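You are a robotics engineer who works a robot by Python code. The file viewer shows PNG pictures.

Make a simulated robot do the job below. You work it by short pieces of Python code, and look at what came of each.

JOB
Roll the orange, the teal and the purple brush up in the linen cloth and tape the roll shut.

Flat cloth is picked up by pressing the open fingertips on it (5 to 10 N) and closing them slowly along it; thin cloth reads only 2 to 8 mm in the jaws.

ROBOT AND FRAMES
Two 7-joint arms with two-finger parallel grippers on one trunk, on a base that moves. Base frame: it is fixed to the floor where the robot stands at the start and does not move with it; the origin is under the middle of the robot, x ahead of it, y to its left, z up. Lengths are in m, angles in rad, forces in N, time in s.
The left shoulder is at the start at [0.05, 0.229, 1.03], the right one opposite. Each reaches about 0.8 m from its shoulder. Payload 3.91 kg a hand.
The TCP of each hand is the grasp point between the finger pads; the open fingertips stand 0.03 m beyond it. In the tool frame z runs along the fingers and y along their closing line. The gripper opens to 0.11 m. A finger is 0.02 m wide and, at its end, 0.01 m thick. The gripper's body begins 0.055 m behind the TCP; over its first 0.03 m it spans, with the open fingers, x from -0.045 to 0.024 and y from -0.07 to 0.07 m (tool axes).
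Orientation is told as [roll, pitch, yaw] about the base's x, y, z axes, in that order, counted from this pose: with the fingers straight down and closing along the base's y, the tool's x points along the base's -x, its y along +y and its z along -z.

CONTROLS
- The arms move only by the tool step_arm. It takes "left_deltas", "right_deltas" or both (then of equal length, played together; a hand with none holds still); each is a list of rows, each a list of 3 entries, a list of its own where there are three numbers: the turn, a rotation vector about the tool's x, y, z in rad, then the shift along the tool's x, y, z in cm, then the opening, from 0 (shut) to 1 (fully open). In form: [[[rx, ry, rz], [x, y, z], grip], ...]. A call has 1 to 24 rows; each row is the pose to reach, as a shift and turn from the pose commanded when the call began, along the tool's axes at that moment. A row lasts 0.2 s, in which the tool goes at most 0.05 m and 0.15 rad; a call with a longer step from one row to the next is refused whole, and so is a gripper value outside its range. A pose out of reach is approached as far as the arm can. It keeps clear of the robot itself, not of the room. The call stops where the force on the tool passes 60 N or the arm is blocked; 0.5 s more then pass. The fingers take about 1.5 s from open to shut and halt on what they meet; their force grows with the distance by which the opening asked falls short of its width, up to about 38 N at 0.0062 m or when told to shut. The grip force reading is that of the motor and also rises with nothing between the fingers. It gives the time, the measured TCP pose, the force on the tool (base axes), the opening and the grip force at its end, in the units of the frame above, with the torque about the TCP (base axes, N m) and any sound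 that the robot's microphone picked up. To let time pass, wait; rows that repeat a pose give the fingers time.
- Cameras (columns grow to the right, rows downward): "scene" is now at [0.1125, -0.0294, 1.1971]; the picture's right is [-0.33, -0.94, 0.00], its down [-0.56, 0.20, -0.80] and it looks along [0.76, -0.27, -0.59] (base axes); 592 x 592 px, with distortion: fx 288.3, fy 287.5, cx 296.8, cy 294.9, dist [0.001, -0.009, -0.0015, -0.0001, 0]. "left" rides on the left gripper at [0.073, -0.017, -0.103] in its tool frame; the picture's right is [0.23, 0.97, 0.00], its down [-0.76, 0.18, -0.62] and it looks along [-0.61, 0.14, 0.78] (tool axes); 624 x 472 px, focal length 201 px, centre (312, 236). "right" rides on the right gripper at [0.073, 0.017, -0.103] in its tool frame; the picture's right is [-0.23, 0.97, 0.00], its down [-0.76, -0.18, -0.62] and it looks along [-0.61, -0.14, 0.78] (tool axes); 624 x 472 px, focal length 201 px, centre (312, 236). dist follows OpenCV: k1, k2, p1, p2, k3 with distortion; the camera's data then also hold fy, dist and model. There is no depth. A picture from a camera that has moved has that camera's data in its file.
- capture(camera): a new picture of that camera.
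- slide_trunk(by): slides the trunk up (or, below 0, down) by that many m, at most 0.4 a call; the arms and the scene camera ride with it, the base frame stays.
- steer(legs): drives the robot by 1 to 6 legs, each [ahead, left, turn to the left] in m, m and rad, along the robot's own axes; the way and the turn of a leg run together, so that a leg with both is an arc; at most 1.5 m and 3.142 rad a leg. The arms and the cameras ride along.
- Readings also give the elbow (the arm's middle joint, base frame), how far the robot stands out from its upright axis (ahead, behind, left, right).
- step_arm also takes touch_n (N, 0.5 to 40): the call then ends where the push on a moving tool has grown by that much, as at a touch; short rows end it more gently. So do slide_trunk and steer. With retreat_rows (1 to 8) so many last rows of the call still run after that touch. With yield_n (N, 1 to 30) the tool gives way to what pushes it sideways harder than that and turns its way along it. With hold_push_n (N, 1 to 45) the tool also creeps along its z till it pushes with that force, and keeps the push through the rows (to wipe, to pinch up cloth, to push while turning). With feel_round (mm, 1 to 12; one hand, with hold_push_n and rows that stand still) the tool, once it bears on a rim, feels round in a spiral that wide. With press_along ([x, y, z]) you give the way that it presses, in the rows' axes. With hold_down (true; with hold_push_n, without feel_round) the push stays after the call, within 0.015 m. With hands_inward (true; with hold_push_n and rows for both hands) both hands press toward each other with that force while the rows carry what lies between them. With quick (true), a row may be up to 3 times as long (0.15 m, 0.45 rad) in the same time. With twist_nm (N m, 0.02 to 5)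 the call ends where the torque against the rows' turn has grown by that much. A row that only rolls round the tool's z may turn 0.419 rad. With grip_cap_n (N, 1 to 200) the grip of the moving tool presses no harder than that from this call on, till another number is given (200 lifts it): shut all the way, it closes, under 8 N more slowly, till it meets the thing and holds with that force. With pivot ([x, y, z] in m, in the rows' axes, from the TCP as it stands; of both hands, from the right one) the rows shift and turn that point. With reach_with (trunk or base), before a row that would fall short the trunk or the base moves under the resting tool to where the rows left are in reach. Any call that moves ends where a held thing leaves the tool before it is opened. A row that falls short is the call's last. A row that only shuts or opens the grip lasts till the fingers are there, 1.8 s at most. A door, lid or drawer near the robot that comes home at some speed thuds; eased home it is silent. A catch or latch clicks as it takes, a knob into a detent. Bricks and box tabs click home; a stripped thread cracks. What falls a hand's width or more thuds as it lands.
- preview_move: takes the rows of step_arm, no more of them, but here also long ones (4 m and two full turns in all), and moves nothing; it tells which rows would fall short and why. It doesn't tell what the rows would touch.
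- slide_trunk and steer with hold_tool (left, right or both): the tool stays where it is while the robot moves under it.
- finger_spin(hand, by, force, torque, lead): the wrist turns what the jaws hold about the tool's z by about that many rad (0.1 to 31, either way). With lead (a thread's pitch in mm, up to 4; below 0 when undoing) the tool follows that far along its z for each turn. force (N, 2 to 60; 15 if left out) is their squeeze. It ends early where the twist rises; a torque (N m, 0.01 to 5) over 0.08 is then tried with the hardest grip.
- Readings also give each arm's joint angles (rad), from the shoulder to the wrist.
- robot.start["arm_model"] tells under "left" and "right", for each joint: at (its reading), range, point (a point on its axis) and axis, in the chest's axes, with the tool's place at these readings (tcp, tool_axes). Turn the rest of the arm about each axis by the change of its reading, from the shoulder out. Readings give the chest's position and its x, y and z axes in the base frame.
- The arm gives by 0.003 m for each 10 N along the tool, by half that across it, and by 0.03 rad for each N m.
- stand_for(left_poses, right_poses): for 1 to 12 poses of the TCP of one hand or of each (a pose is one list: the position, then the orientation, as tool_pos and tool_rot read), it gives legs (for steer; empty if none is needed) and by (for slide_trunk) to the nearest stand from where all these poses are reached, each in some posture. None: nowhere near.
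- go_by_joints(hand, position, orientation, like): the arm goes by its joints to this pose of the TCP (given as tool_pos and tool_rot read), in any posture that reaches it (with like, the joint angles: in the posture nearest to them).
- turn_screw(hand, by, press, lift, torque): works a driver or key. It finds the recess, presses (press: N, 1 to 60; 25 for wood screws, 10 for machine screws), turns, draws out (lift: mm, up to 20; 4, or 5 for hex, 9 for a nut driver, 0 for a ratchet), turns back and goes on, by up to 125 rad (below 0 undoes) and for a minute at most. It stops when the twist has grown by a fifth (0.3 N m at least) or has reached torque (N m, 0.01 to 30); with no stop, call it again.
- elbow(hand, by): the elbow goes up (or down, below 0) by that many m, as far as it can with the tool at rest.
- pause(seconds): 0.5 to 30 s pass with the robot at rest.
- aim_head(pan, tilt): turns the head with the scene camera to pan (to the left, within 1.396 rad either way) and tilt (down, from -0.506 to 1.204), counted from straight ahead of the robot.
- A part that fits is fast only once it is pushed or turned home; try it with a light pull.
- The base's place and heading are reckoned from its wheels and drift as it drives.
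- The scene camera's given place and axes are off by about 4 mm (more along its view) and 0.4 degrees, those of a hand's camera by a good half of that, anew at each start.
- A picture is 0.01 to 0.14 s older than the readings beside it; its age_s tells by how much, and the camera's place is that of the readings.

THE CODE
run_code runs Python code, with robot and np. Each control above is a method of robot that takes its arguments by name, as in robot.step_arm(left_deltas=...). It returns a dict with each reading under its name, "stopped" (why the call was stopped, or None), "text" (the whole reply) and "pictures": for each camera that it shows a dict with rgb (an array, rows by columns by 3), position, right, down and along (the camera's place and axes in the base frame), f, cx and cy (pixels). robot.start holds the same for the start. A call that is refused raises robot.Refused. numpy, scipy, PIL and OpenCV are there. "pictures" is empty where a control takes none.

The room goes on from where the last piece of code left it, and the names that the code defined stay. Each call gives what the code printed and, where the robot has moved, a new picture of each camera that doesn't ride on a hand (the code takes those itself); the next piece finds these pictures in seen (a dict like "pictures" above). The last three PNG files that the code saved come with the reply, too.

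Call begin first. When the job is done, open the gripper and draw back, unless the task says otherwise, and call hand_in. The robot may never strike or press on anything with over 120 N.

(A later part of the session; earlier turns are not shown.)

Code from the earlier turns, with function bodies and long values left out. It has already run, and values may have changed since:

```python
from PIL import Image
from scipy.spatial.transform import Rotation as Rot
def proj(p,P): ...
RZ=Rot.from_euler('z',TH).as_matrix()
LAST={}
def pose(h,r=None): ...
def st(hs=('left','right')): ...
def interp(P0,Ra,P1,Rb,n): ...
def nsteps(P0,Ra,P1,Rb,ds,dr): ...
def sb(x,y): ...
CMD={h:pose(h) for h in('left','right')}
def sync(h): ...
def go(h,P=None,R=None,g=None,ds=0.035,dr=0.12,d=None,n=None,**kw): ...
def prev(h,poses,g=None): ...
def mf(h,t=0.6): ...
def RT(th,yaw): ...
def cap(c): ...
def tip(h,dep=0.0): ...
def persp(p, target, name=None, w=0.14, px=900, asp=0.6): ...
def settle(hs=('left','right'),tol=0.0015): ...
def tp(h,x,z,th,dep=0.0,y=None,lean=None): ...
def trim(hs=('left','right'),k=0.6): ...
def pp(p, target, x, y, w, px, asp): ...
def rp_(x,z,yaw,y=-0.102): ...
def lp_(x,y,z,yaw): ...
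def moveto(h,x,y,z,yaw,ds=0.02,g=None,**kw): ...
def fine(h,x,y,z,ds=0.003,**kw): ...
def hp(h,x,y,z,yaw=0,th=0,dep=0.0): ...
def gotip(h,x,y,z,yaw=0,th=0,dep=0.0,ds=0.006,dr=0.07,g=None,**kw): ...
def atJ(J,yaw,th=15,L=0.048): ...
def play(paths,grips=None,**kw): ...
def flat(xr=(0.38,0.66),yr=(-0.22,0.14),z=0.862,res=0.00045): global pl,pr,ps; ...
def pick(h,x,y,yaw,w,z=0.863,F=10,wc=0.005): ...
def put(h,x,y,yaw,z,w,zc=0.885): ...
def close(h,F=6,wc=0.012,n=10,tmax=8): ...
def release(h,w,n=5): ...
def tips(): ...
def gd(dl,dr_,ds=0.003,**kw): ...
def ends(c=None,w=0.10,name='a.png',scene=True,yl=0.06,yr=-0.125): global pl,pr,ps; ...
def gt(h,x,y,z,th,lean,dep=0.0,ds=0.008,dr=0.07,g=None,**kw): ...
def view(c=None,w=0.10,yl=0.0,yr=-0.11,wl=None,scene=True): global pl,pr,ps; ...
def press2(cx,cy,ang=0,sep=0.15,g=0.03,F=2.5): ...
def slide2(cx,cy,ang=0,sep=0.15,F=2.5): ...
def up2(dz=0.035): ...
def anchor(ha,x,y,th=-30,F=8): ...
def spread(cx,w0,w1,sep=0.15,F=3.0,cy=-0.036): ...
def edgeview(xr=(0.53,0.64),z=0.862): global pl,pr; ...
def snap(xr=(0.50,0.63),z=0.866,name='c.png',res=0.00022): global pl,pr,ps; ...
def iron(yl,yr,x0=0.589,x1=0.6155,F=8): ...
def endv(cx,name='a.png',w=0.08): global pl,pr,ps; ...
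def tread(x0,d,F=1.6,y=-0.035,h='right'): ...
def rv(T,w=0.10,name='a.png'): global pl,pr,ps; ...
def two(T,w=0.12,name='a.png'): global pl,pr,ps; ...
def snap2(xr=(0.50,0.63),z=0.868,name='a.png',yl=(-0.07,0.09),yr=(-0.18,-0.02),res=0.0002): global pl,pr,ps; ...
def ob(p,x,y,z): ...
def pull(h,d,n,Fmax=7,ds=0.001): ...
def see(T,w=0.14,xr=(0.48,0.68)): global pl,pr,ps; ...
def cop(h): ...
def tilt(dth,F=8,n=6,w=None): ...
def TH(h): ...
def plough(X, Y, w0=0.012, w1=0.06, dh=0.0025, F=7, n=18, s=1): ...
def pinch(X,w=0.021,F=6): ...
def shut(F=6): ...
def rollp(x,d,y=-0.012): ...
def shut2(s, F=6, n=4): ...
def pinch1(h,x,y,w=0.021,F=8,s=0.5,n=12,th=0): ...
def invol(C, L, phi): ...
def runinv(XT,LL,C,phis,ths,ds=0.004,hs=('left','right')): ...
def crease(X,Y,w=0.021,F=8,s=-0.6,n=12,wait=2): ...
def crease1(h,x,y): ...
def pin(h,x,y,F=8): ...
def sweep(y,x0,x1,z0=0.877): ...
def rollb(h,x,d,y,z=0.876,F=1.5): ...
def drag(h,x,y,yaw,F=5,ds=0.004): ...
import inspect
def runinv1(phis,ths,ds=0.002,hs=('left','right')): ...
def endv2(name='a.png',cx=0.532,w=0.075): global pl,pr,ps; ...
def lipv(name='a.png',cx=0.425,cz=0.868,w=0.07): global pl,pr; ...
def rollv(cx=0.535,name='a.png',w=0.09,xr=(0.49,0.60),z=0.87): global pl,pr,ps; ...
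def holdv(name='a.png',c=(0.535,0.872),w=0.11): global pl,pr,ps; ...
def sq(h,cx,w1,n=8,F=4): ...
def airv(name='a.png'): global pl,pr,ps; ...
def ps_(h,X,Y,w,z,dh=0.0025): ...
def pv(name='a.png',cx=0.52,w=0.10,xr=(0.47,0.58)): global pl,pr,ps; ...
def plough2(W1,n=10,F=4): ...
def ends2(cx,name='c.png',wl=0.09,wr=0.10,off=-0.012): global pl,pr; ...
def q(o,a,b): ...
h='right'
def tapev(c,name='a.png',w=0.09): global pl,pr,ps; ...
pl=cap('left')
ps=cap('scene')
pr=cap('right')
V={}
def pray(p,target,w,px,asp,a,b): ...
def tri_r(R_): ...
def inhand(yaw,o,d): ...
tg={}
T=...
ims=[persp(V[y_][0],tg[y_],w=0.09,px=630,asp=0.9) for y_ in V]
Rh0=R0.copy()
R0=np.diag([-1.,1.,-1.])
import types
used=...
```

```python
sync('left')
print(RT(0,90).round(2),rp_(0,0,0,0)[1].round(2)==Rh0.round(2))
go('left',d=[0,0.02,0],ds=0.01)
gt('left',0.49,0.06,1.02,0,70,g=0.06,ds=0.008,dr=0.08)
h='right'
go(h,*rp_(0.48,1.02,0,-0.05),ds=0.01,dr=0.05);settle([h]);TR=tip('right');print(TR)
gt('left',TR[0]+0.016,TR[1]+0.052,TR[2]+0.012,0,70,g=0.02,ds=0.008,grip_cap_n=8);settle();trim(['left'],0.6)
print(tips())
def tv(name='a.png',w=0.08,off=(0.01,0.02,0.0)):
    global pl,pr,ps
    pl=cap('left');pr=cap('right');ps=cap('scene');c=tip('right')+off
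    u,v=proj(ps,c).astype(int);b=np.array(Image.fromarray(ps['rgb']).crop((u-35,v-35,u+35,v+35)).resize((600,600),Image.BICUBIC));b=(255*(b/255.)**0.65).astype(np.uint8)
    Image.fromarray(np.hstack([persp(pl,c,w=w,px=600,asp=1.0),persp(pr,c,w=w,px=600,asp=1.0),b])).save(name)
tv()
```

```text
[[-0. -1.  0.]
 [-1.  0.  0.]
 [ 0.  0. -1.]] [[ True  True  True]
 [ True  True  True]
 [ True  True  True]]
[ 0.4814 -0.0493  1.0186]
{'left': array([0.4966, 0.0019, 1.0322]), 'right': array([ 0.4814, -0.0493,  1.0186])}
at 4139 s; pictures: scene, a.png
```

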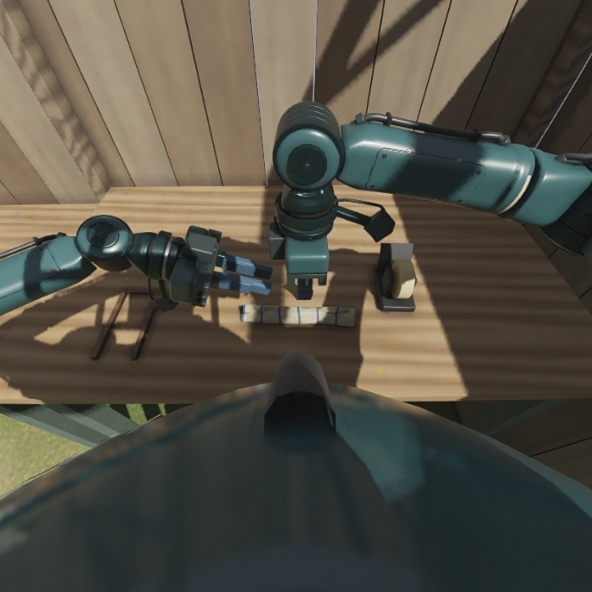

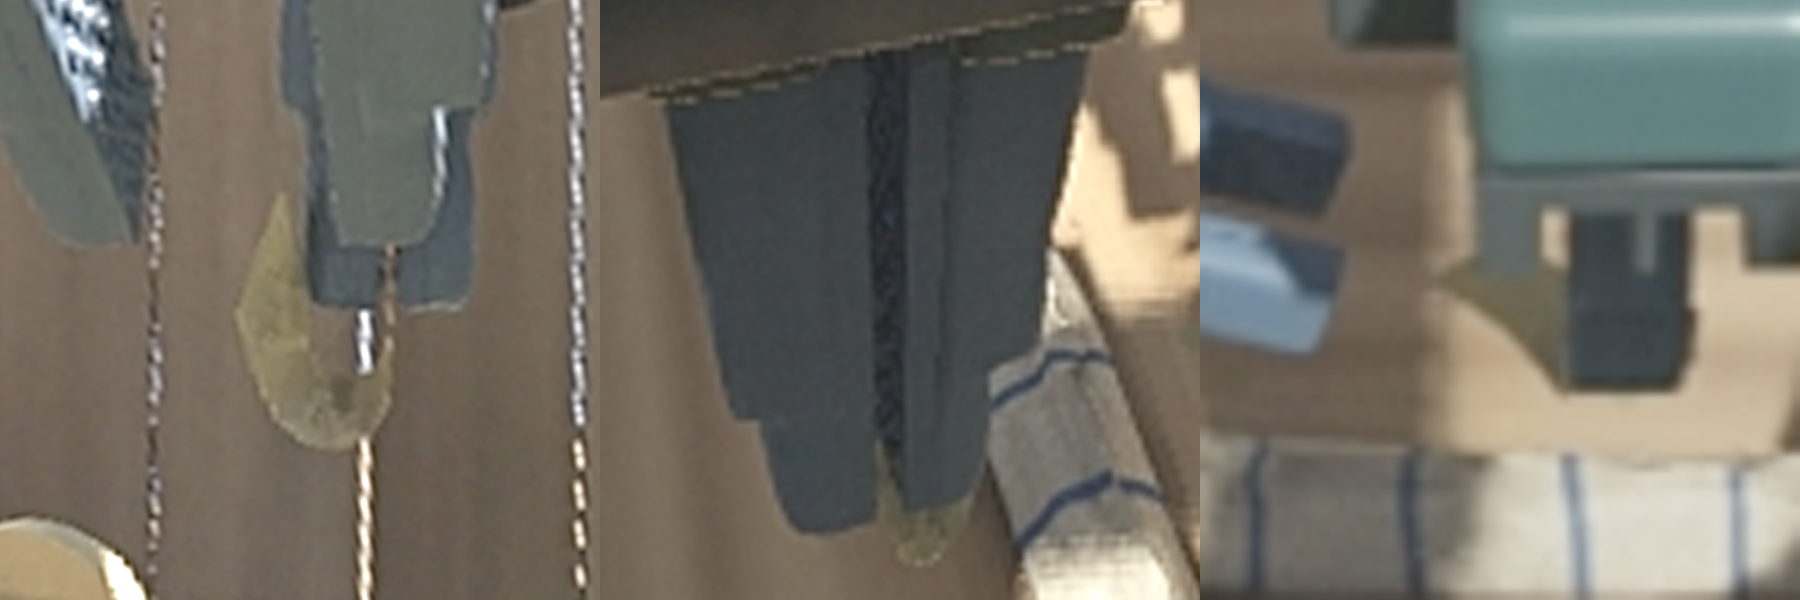

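```python
go('left',d=TR+[0.0165,0.025,0.0]-tip('left'),ds=0.004,touch_n=2);settle(['left']);print(tips(),tip('left')-tip('right'),mf('left'))
tv()
```

```text
{'left': array([ 0.4981, -0.0243,  1.0168]), 'right': array([ 0.4814, -0.0493,  1.0186])} [ 0.0167  0.025  -0.0018] [ 0.02 -0.1  -0.23]
at 4142 s; pictures: scene, a.png
```

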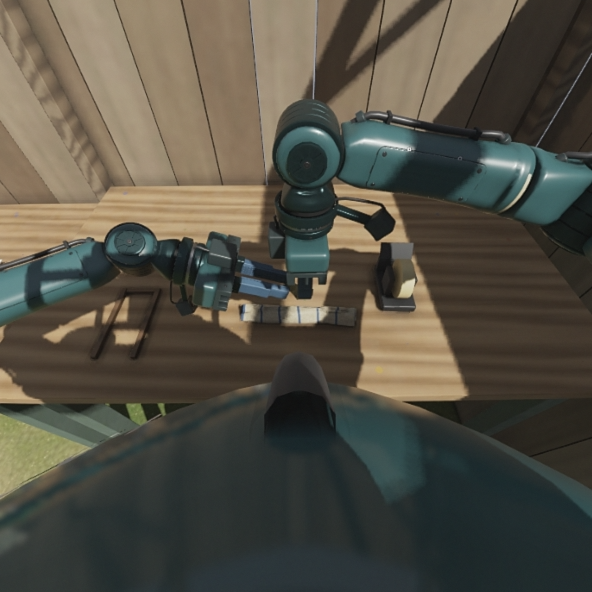

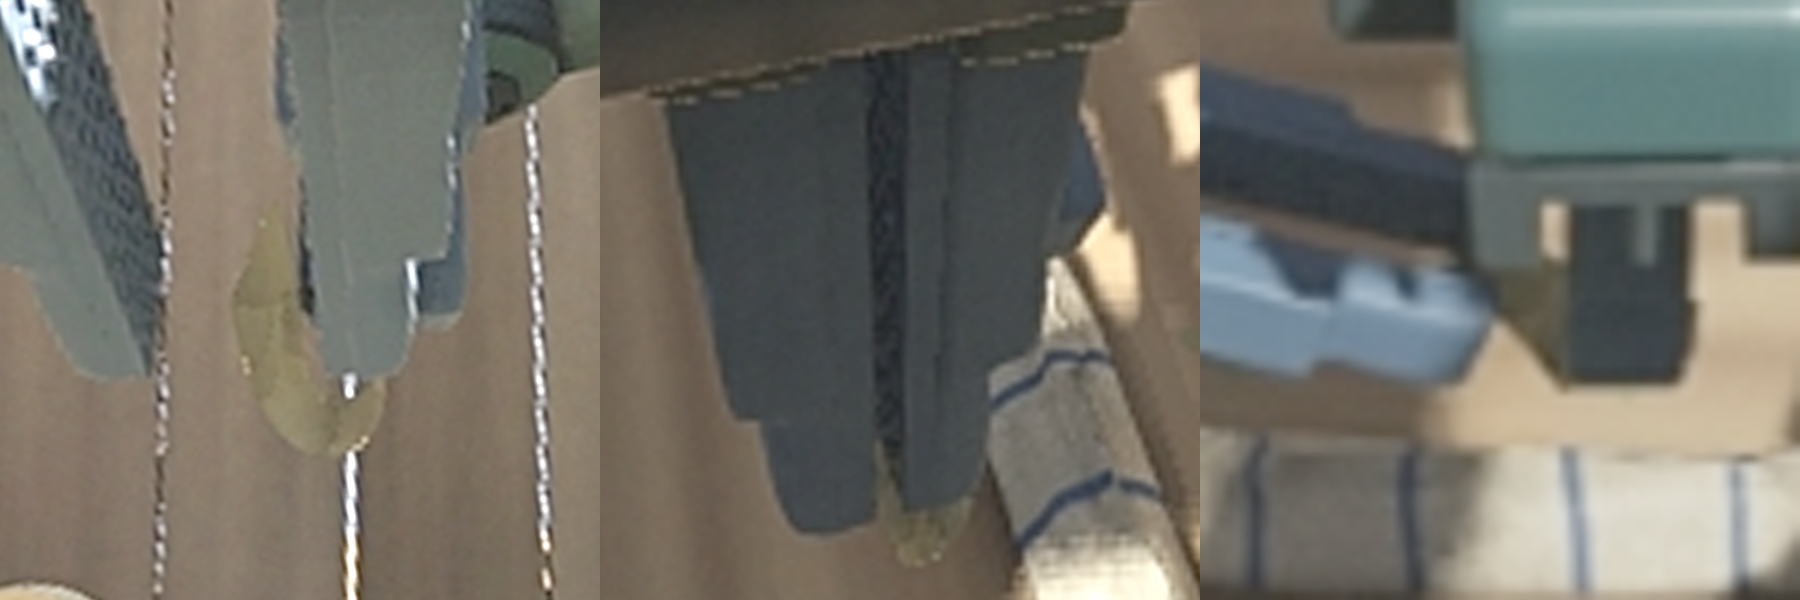

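```python
def lv(w=0.07,off=(0.012,0.02,0.0),px=450):
    global pl
    pl=cap('left');return persp(pl,tip('right')+off,w=w,px=px,asp=1.0)
ims=[]
go('left',d=[0.012,0,0],ds=0.002);settle(['left']);ims.append(lv());print(tip('left')-tip('right'),mf('left'))
go('left',d=[0.006,0,0],ds=0.0015);settle(['left']);ims.append(lv());print(tip('left')-tip('right'),mf('left'))
go('left',d=[-0.010,0,0],ds=0.0015);settle(['left']);ims.append(lv());print(tip('left')-tip('right'),mf('left'))
go('left',d=[-0.005,0,0],ds=0.0015);settle(['left']);ims.append(lv());print(tip('left')-tip('right'),mf('left'))
Image.fromarray(np.hstack(ims)).save('a.png')
```

```text
[ 0.0307  0.0241 -0.0012] [-0.08  0.13  0.29]
[ 0.0353  0.024  -0.0014] [ 0.03 -0.08  0.17]
[ 0.0266  0.0252 -0.0006] [-0.37  0.3   0.12]
[ 0.02    0.0247 -0.0026] [0.35 0.14 0.21]
at 4152 s; pictures: scene, a.png
```

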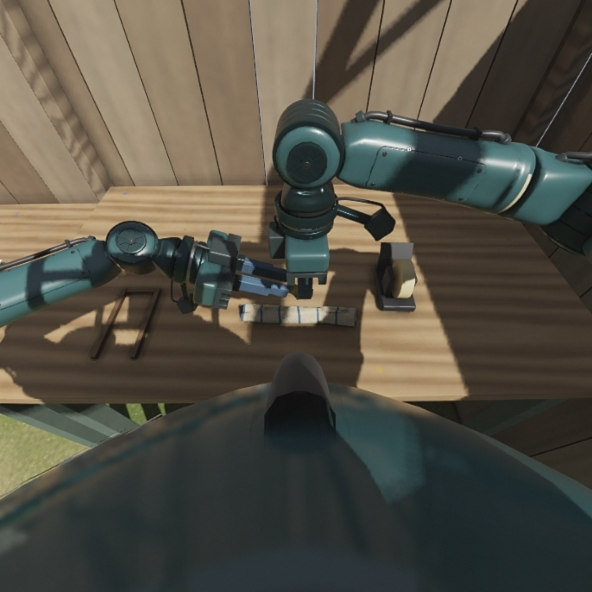

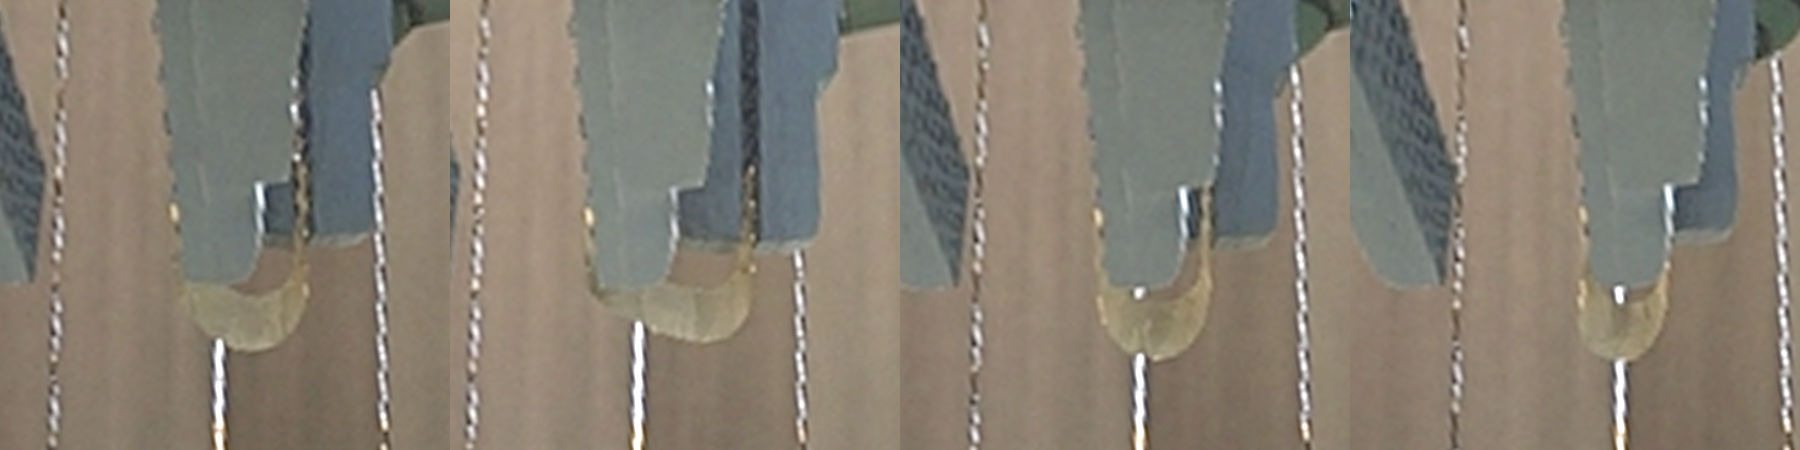

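```python
def sv(off=(0.012,0.02,0.0),r=30,px=450):
    global ps
    ps=cap('scene');u,v=proj(ps,tip('right')+off).astype(int)
    b=np.array(Image.fromarray(ps['rgb']).crop((u-r,v-r,u+r,v+r)).resize((px,px),Image.BICUBIC));return (255*(b/255.)**0.65).astype(np.uint8)
ims=[]
for d_ in ([0.008,0,0],[0.001,0.003,0],[0.001,0.003,0],[0.001,0.003,0]):
    go('left',d=d_,ds=0.001);f_=mf('left',1.5);ims.append(np.vstack([lv(),sv()]));print(tip('left')-tip('right'),f_,(RZ.T@np.array(LAST['right_mean force'])).round(2))
Image.fromarray(np.hstack(ims)).save('a.png')
```

```text
[ 0.0289  0.0246 -0.002 ] [-0.1  -0.19  0.12] [-0.04  0.05 -0.11]
[ 0.0293  0.0273 -0.0011] [-0.25 -0.24  0.08] [-0.04  0.39 -0.19]
[ 0.0312  0.0304 -0.0005] [-0.24 -0.34 -0.11] [ 0.14  0.07 -0.05]
[ 0.032   0.0338 -0.0023] [-0.31 -0.63 -0.06] [0.22 0.85 0.03]
at 4163 s; pictures: scene, a.png
```

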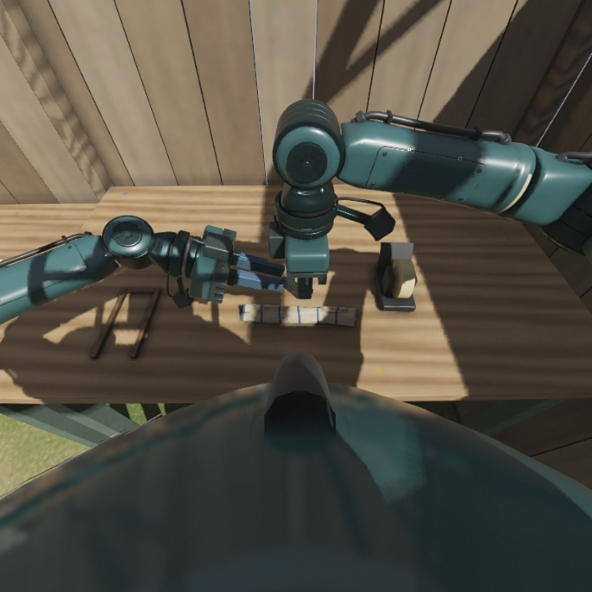

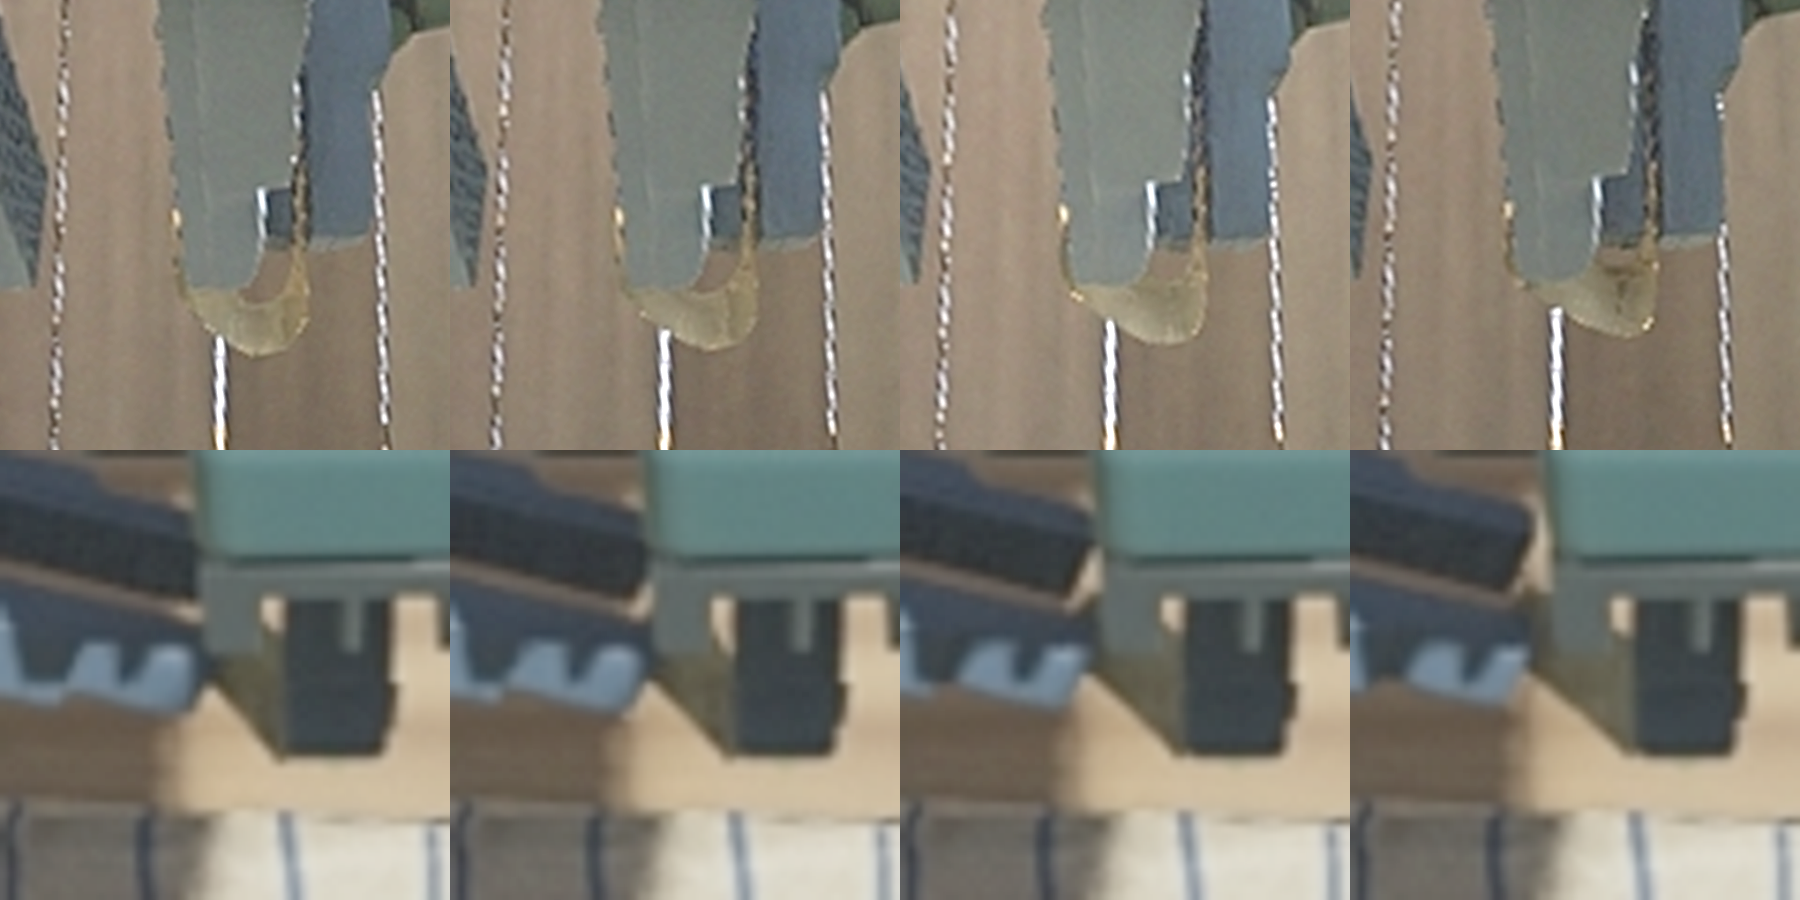

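```python
def rotabout(h,c,axis,deg,n=None,**kw):
    P0,Ra=CMD[h];n=n or max(1,int(np.ceil(abs(deg)/3)));c=np.array(c,float);ax=np.array(axis,float);ax/=np.linalg.norm(ax)
    L=[]
    for k in range(1,n+1):
        Q=Rot.from_rotvec(ax*np.radians(deg)*k/n).as_matrix();L.append((c+Q@(P0-c),Q@Ra))
    return play({h:L},**kw)
def ctip(h): return CMD[h][0]+0.03*CMD[h][1][:,2]
ims=[]
Nc=ctip('right')+[0.011,0.003,0.0]
for k in range(3):
    rotabout('right',Nc,[0,0,1],15);f_=mf('left',1.5);ims.append(np.vstack([lv(),sv()]));print(tip('left')-tip('right'),f_,(RZ.T@np.array(LAST['right_mean force'])).round(2))
Image.fromarray(np.hstack(ims)).save('a.png')
```

```text
[ 0.0305  0.0373 -0.0016] [-0.41 -0.92 -0.26] [0.24 0.69 0.32]
[ 0.0291  0.0399 -0.0015] [-0.2  -0.36 -0.05] [0.04 0.21 0.14]
[ 0.0266  0.0407 -0.0013] [-0.39 -0.29 -0.22] [0.28 0.35 0.1 ]
at 4172 s; pictures: scene, a.png
```

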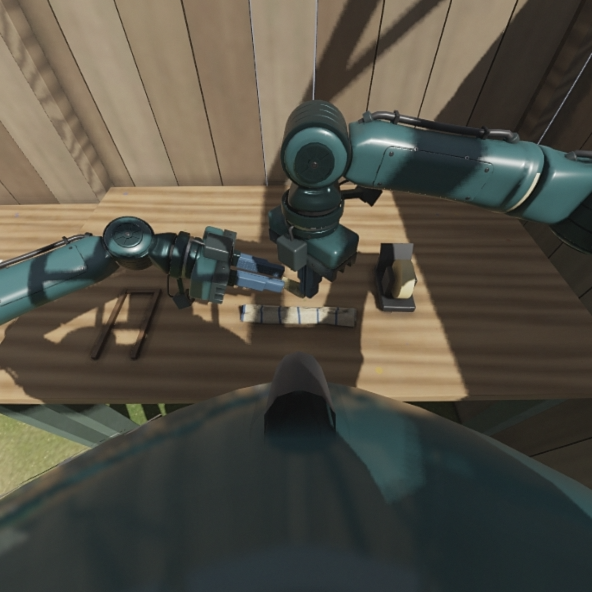

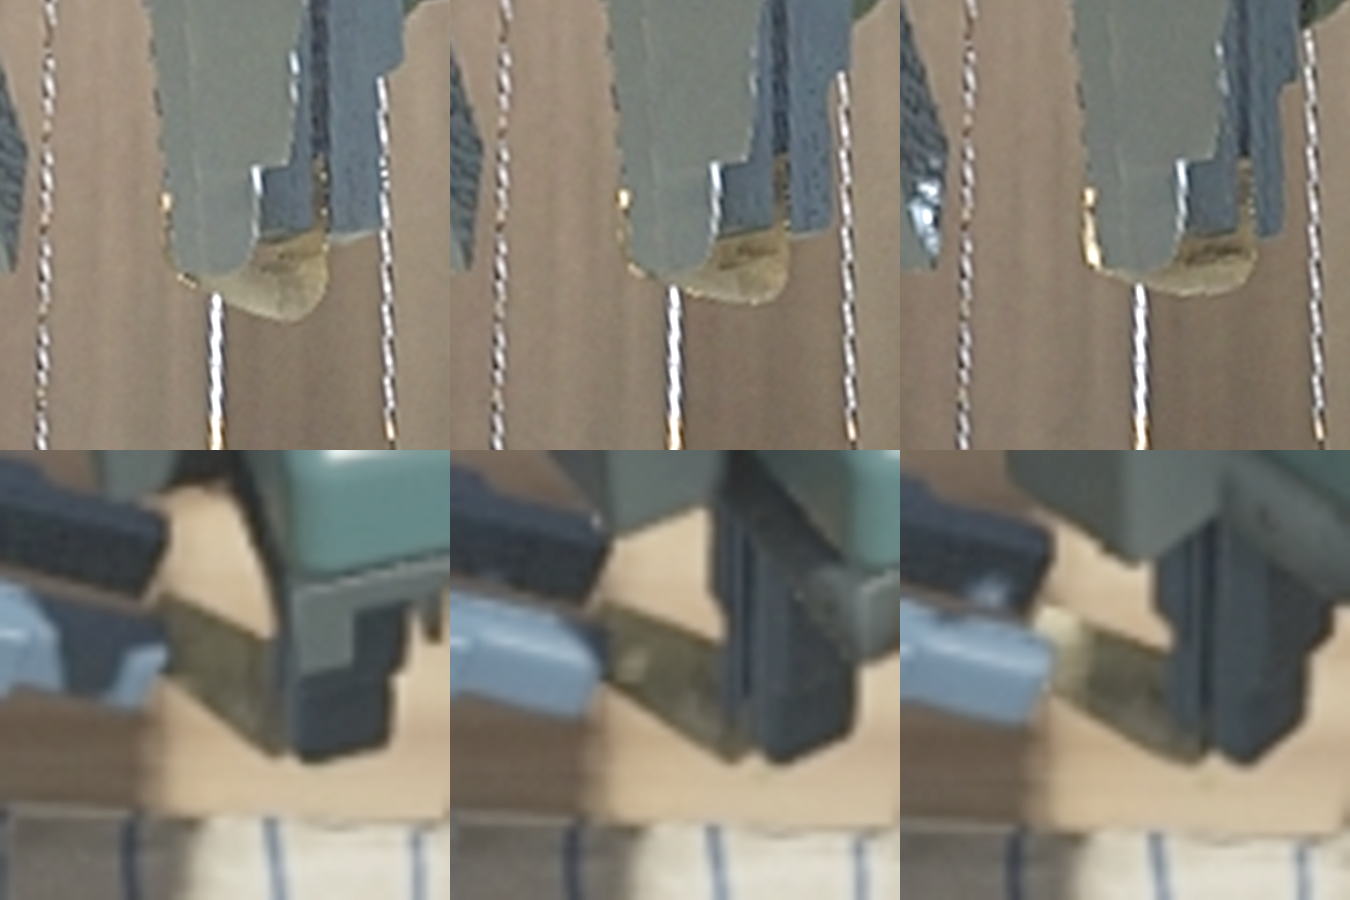

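```python
go('left',d=[0,-0.008,-0.018],ds=0.002);f_=mf('left',1.0);print(tip('left')-tip('right'),f_)
tv(w=0.09,off=(0.01,0.02,-0.01))
```

```text
[ 0.0263  0.0327 -0.0183] [-0.23  0.12 -0.04]
at 4175 s; pictures: scene, a.png
```

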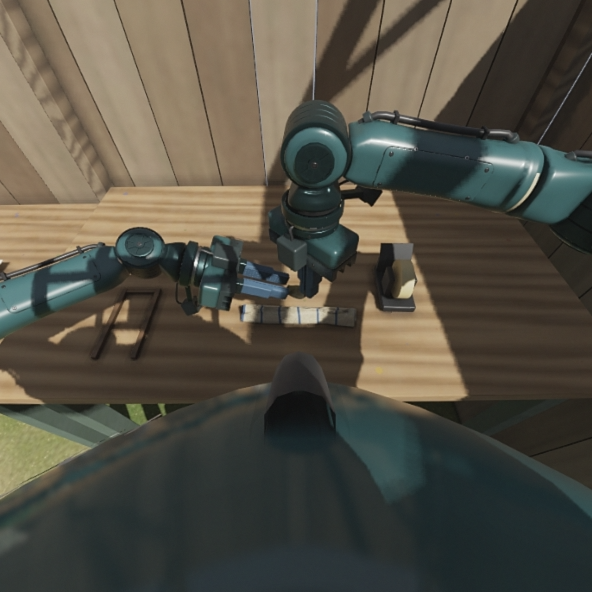

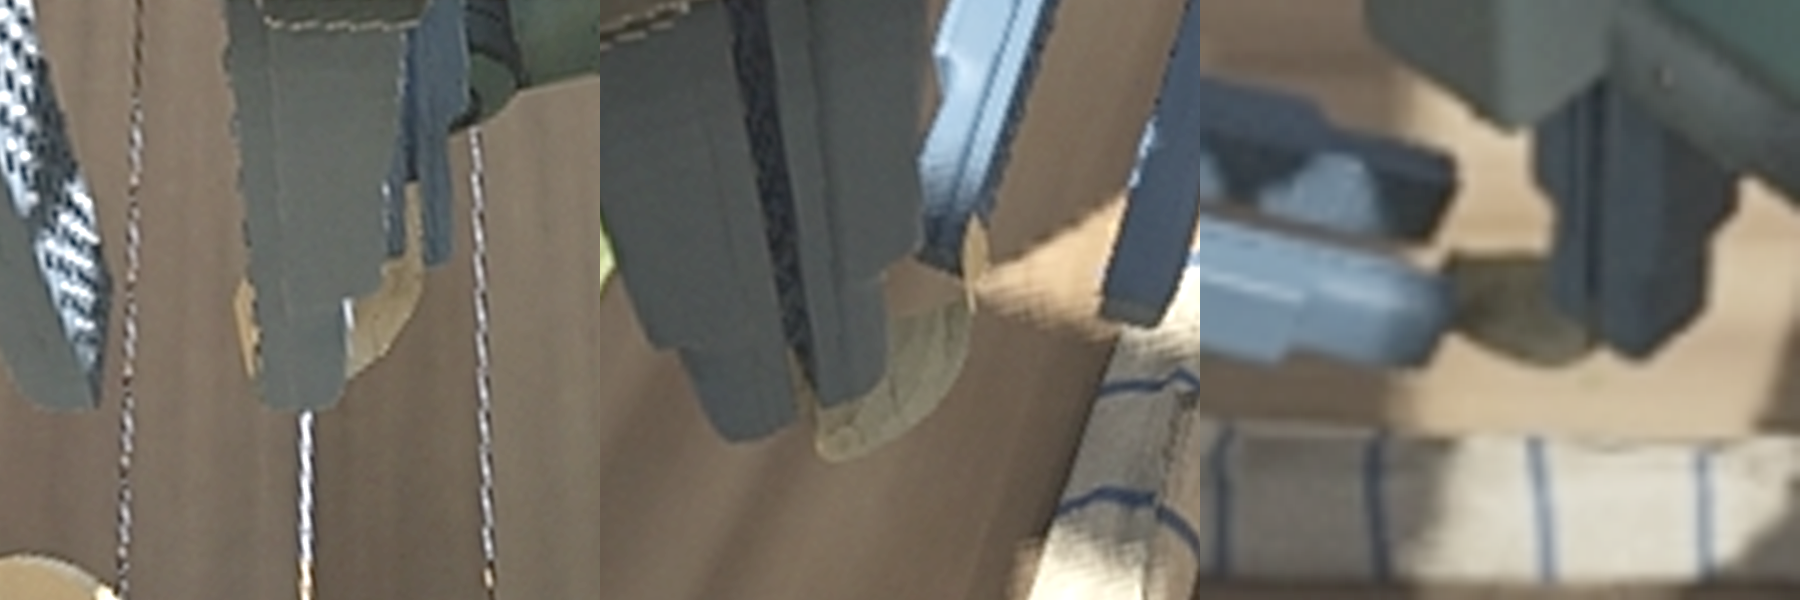

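```python
def Rax(ax,deg): return Rot.from_rotvec(np.array(ax,float)*np.radians(deg)).as_matrix()
def mv2(T_,piv,ds=0.003,dr=0.04,g={},dry=False,**kw):
    # T_: hand -> (pivot position, R); piv: hand -> pivot in tool axes
    n=max(nsteps(CMD[h][0]+CMD[h][1]@piv[h],CMD[h][1],np.array(T_[h][0]),T_[h][1],ds,dr) for h in T_)
    paths={h:[(p-r@piv[h],r) for p,r in interp(CMD[h][0]+CMD[h][1]@piv[h],CMD[h][1],np.array(T_[h][0]),T_[h][1],n)] for h in T_}
    if dry: return {h:prev(h,paths[h][::max(1,n//8)]+[paths[h][-1]])[:200] for h in T_}
    return play(paths,g,**kw)
sync('left');sync('right')
RLs=CMD['left'][1];print('left tool y in world',RLs[:,1].round(2))
sg=-np.sign(RLs[0,1])   # tool-y sign of the near pad
piv={'left':np.array([0,sg*0.01,0.026]),'right':np.array([0,0,0.03])}
Cw=CMD['left'][0]+RLs@piv['left'];Tr=ctip('right');print(Cw-Tr,np.linalg.norm(Cw-Tr))
Rr=Rax([1,0,0],15)@rp_(0,0,90,0)[1];print('right finger',Rr[:,2].round(2))
Rl=Rax([0,0,1],-45)@tp('left',0,0,0,y=0,lean=88)[1];print('left finger',Rl[:,2].round(2))
Tr2=np.array([0.46,-0.06,1.05]);tdir=np.array([0,0.8,-0.6])
TT={'right':(Tr2,Rr),'left':(Tr2+0.046*tdir,Rl)}
print(mv2(TT,piv,dry=True))
```

```text
left tool y in world [ 1. -0.  0.]
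[ 0.01626531  0.03646167 -0.01696548] 0.043380194235434134
right finger [ 0.    0.26 -0.97]
left finger [-0.71 -0.71 -0.03]
{'right': 'every row is in reach', 'left': 'every row is in reach'}
at 4175 s; pictures: scene
```

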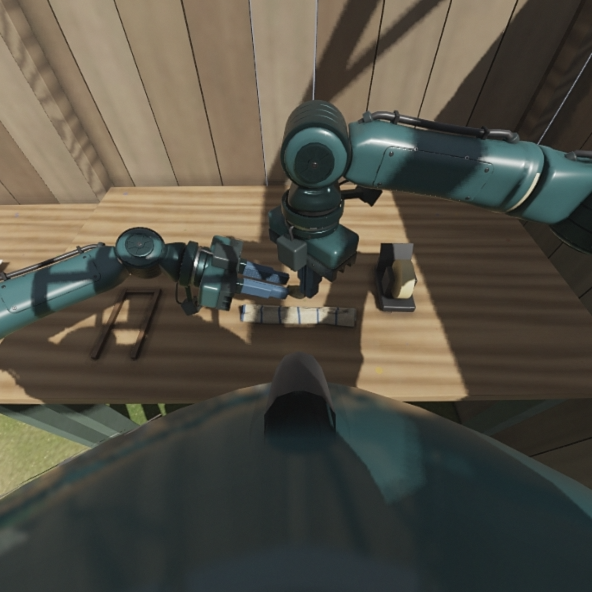

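```python
n=24;w0=LAST['left_opening'];w1=0.08
play({'left':[(CMD['left'][0]+CMD['left'][1]@np.array([0,-sg*(w1-w0)/2*(k+1)/n,0]),CMD['left'][1]) for k in range(n)]},{'left':[(w0+(w1-w0)*(k+1)/n)/0.11 for k in range(n)]})
settle(['left']);piv['left']=np.array([0,sg*w1/2,0.026])
def span():
    P,R=pose('left');d_=P+R@piv['left']-tip('right');return d_.round(4),round(float(np.linalg.norm(d_)),4)
print(span(),LAST['left_opening'],mf('left'))
mv2(TT,piv);settle();print(span(),mf('left'),LAST['right_opening'])
tv(w=0.09,off=(0.0,0.02,-0.015))
```

```text
(array([ 0.0164,  0.0377, -0.0175]), 0.0447) 0.0797 [ 0.12 -0.39 -0.16]
(array([ 0.0025,  0.0389, -0.0291]), 0.0487) [-0.47 -0.36  0.53] 0.0017
at 4188 s; pictures: scene, a.png
```

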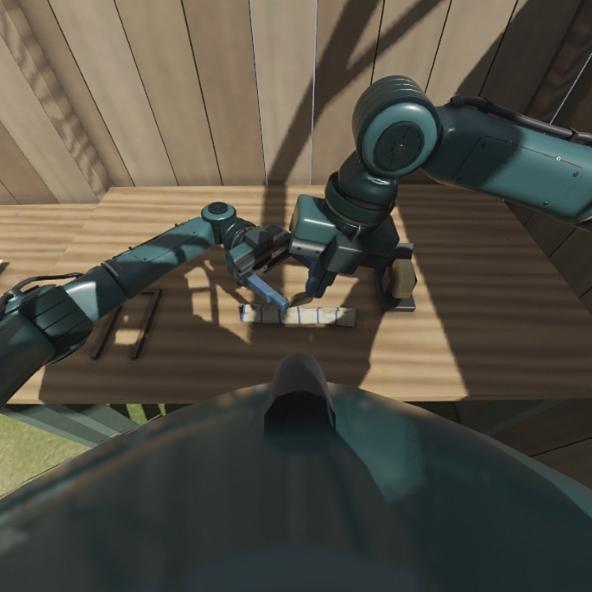

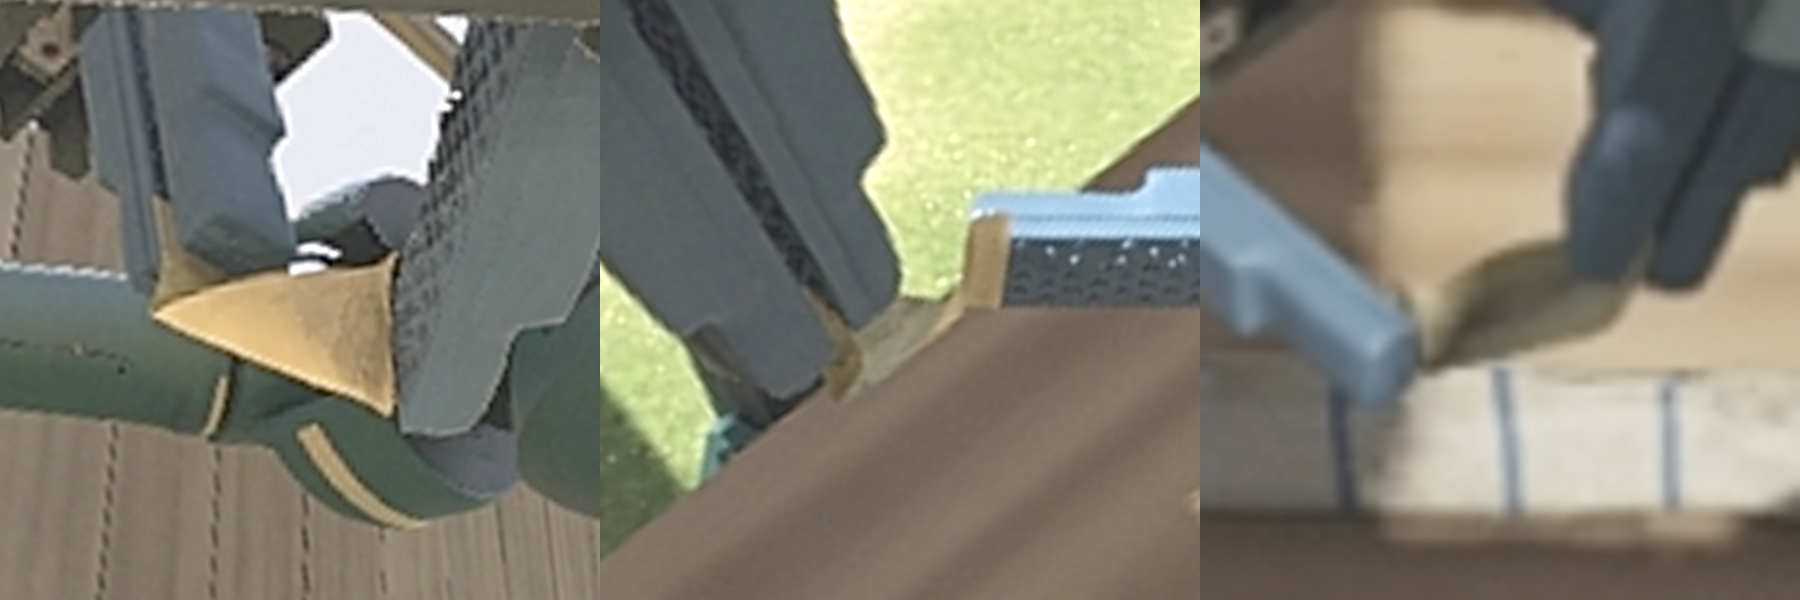

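```python
def both(w=0.07,px=450,off=(0.0,0.025,-0.018)):
    global pl,pr
    pl=cap('left');pr=cap('right');c=tip('right')+off
    return np.vstack([persp(pl,c,w=w,px=px,asp=0.9),persp(pr,c,w=w,px=px,asp=0.9)])
def ff(t=1.5):
    a=mf('left',t);b=(RZ.T@np.array(LAST['right_mean force']));return a,b.round(2),round(float(np.linalg.norm(a-b)/2),2)
print(ff(4));ims=[both()]
for k in range(3):
    Cc=CMD['left'][0]+CMD['left'][1]@piv['left']
    rotabout('left',Cc,[0,0,1],-8);print(span(),ff());ims.append(both())
Image.fromarray(np.hstack(ims)).save('a.png')
```

```text
(array([-0.3 , -0.21,  0.23]), array([ 0.31,  0.06, -0.1 ]), 0.37)
(array([ 0.0007,  0.0385, -0.0285]), 0.0479) (array([-0.18, -0.12, -0.11]), array([ 0.24, -0.02,  0.07]), 0.23)
(array([ 0.0016,  0.0389, -0.0285]), 0.0482) (array([ 0.04, -0.14, -0.08]), array([-0.  ,  0.07, -0.22]), 0.13)
(array([-0.0007,  0.0385, -0.0281]), 0.0477) (array([-0.02, -0.16, -0.1 ]), array([-0.17, -0.01, -0.02]), 0.11)
at 4200 s; pictures: scene, a.png
```

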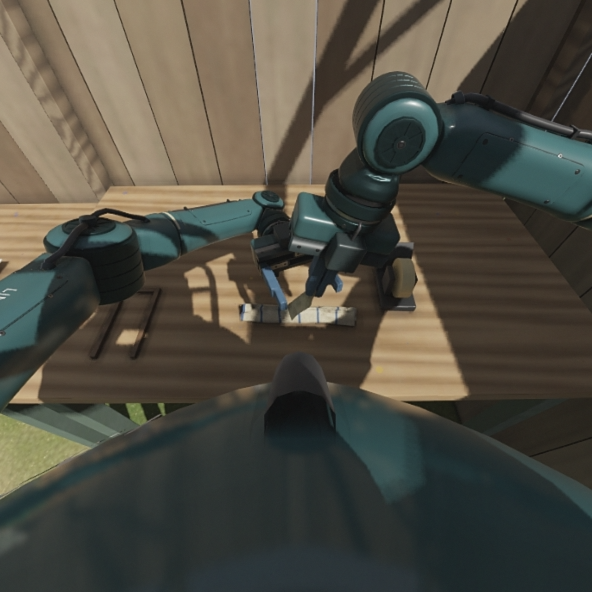

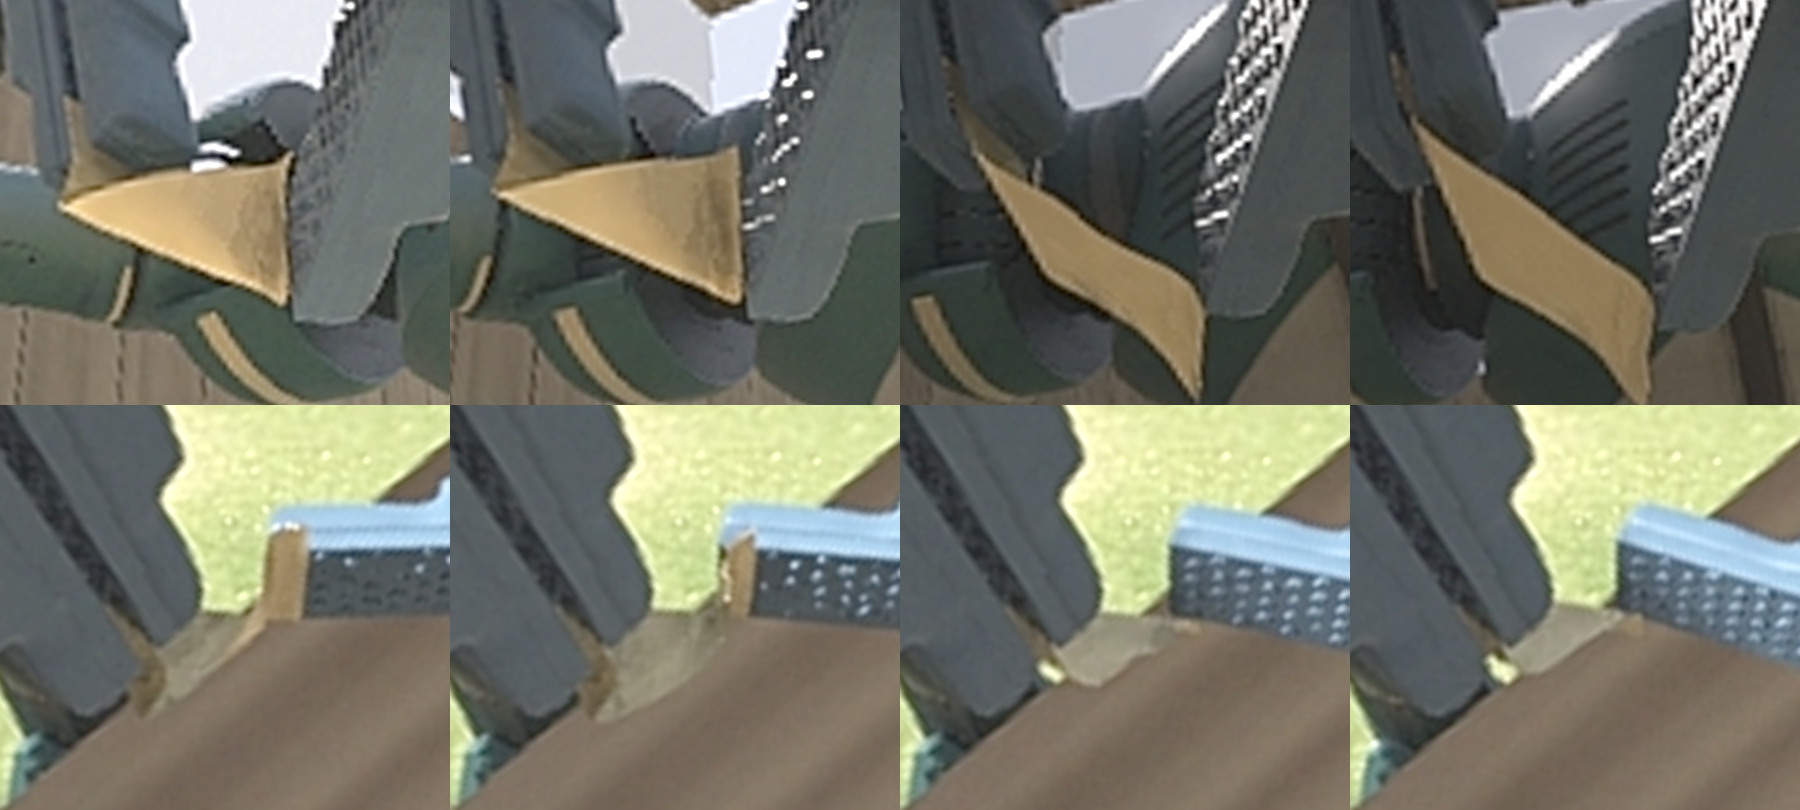

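```python
ims=[]
for d_ in ([0.0,0.006,-0.001],[0.0,0.006,-0.001],[0,0.008,0],[0,0.02,0.0]):
    go('left',d=d_,ds=0.001 if d_[1]<0.01 else 0.002);print(span(),ff(1.0));ims.append(both(w=0.08,off=(0,0.022,-0.022)))
Image.fromarray(np.hstack(ims)).save('a.png');print(LAST['right_opening'])
```

```text
(array([ 0.0009,  0.0448, -0.0303]), 0.0541) (array([0.  , 0.03, 0.36]), array([-0.06,  0.24,  0.06]), 0.19)
(array([ 0.001 ,  0.0498, -0.0305]), 0.0584) (array([-0.29, -0.42, -0.03]), array([-0.2 ,  0.4 ,  0.16]), 0.42)
(array([ 0.0008,  0.0587, -0.0303]), 0.0661) (array([ 0.01, -0.17,  0.14]), array([-0.16, -0.16,  0.3 ]), 0.12)
(array([-0.0015,  0.0791, -0.0308]), 0.0849) (array([-0.14,  0.28, -0.29]), array([-0.09,  0.15,  0.01]), 0.17)
0.0017
at 4212 s; pictures: scene, a.png
```

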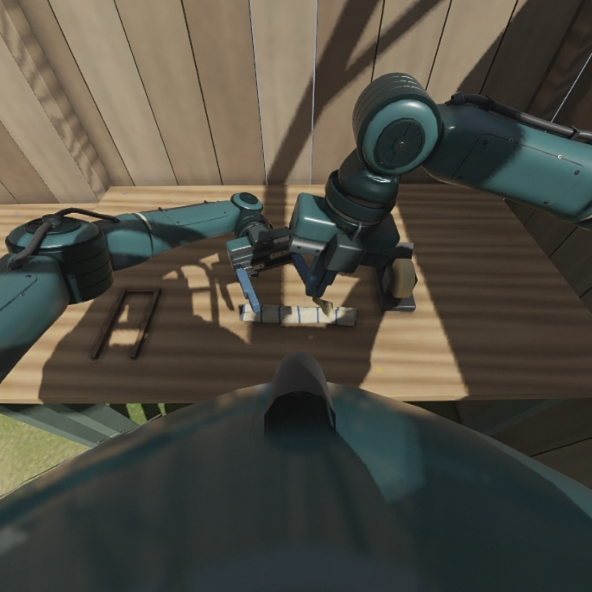

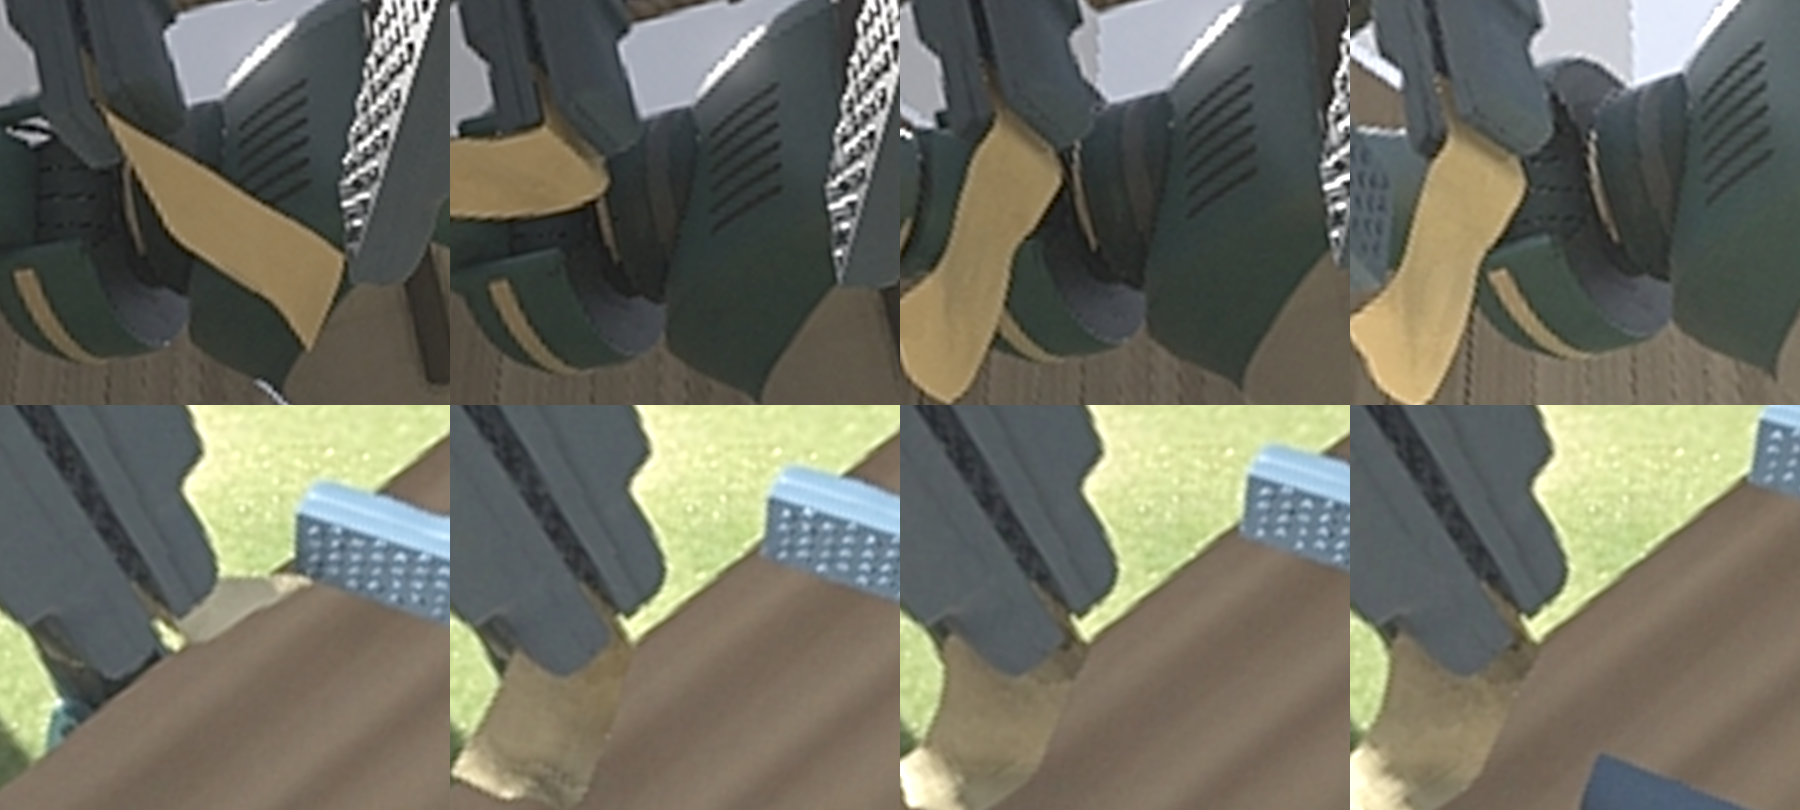

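```python
tv(w=0.14,off=(0.005,-0.01,-0.025));print(tips(),LAST['left_opening']);P,R=pose('left')
print('far pad tip',(P+R@np.array([0,-sg*0.04,0.03])-tip('right')).round(4))
```

```text
{'left': array([ 0.4687, -0.0215,  1.0205]), 'right': array([ 0.459 , -0.0617,  1.0514])} 0.0797
far pad tip [ 0.0249  0.0032 -0.0309]
at 4212 s; pictures: a.png
```

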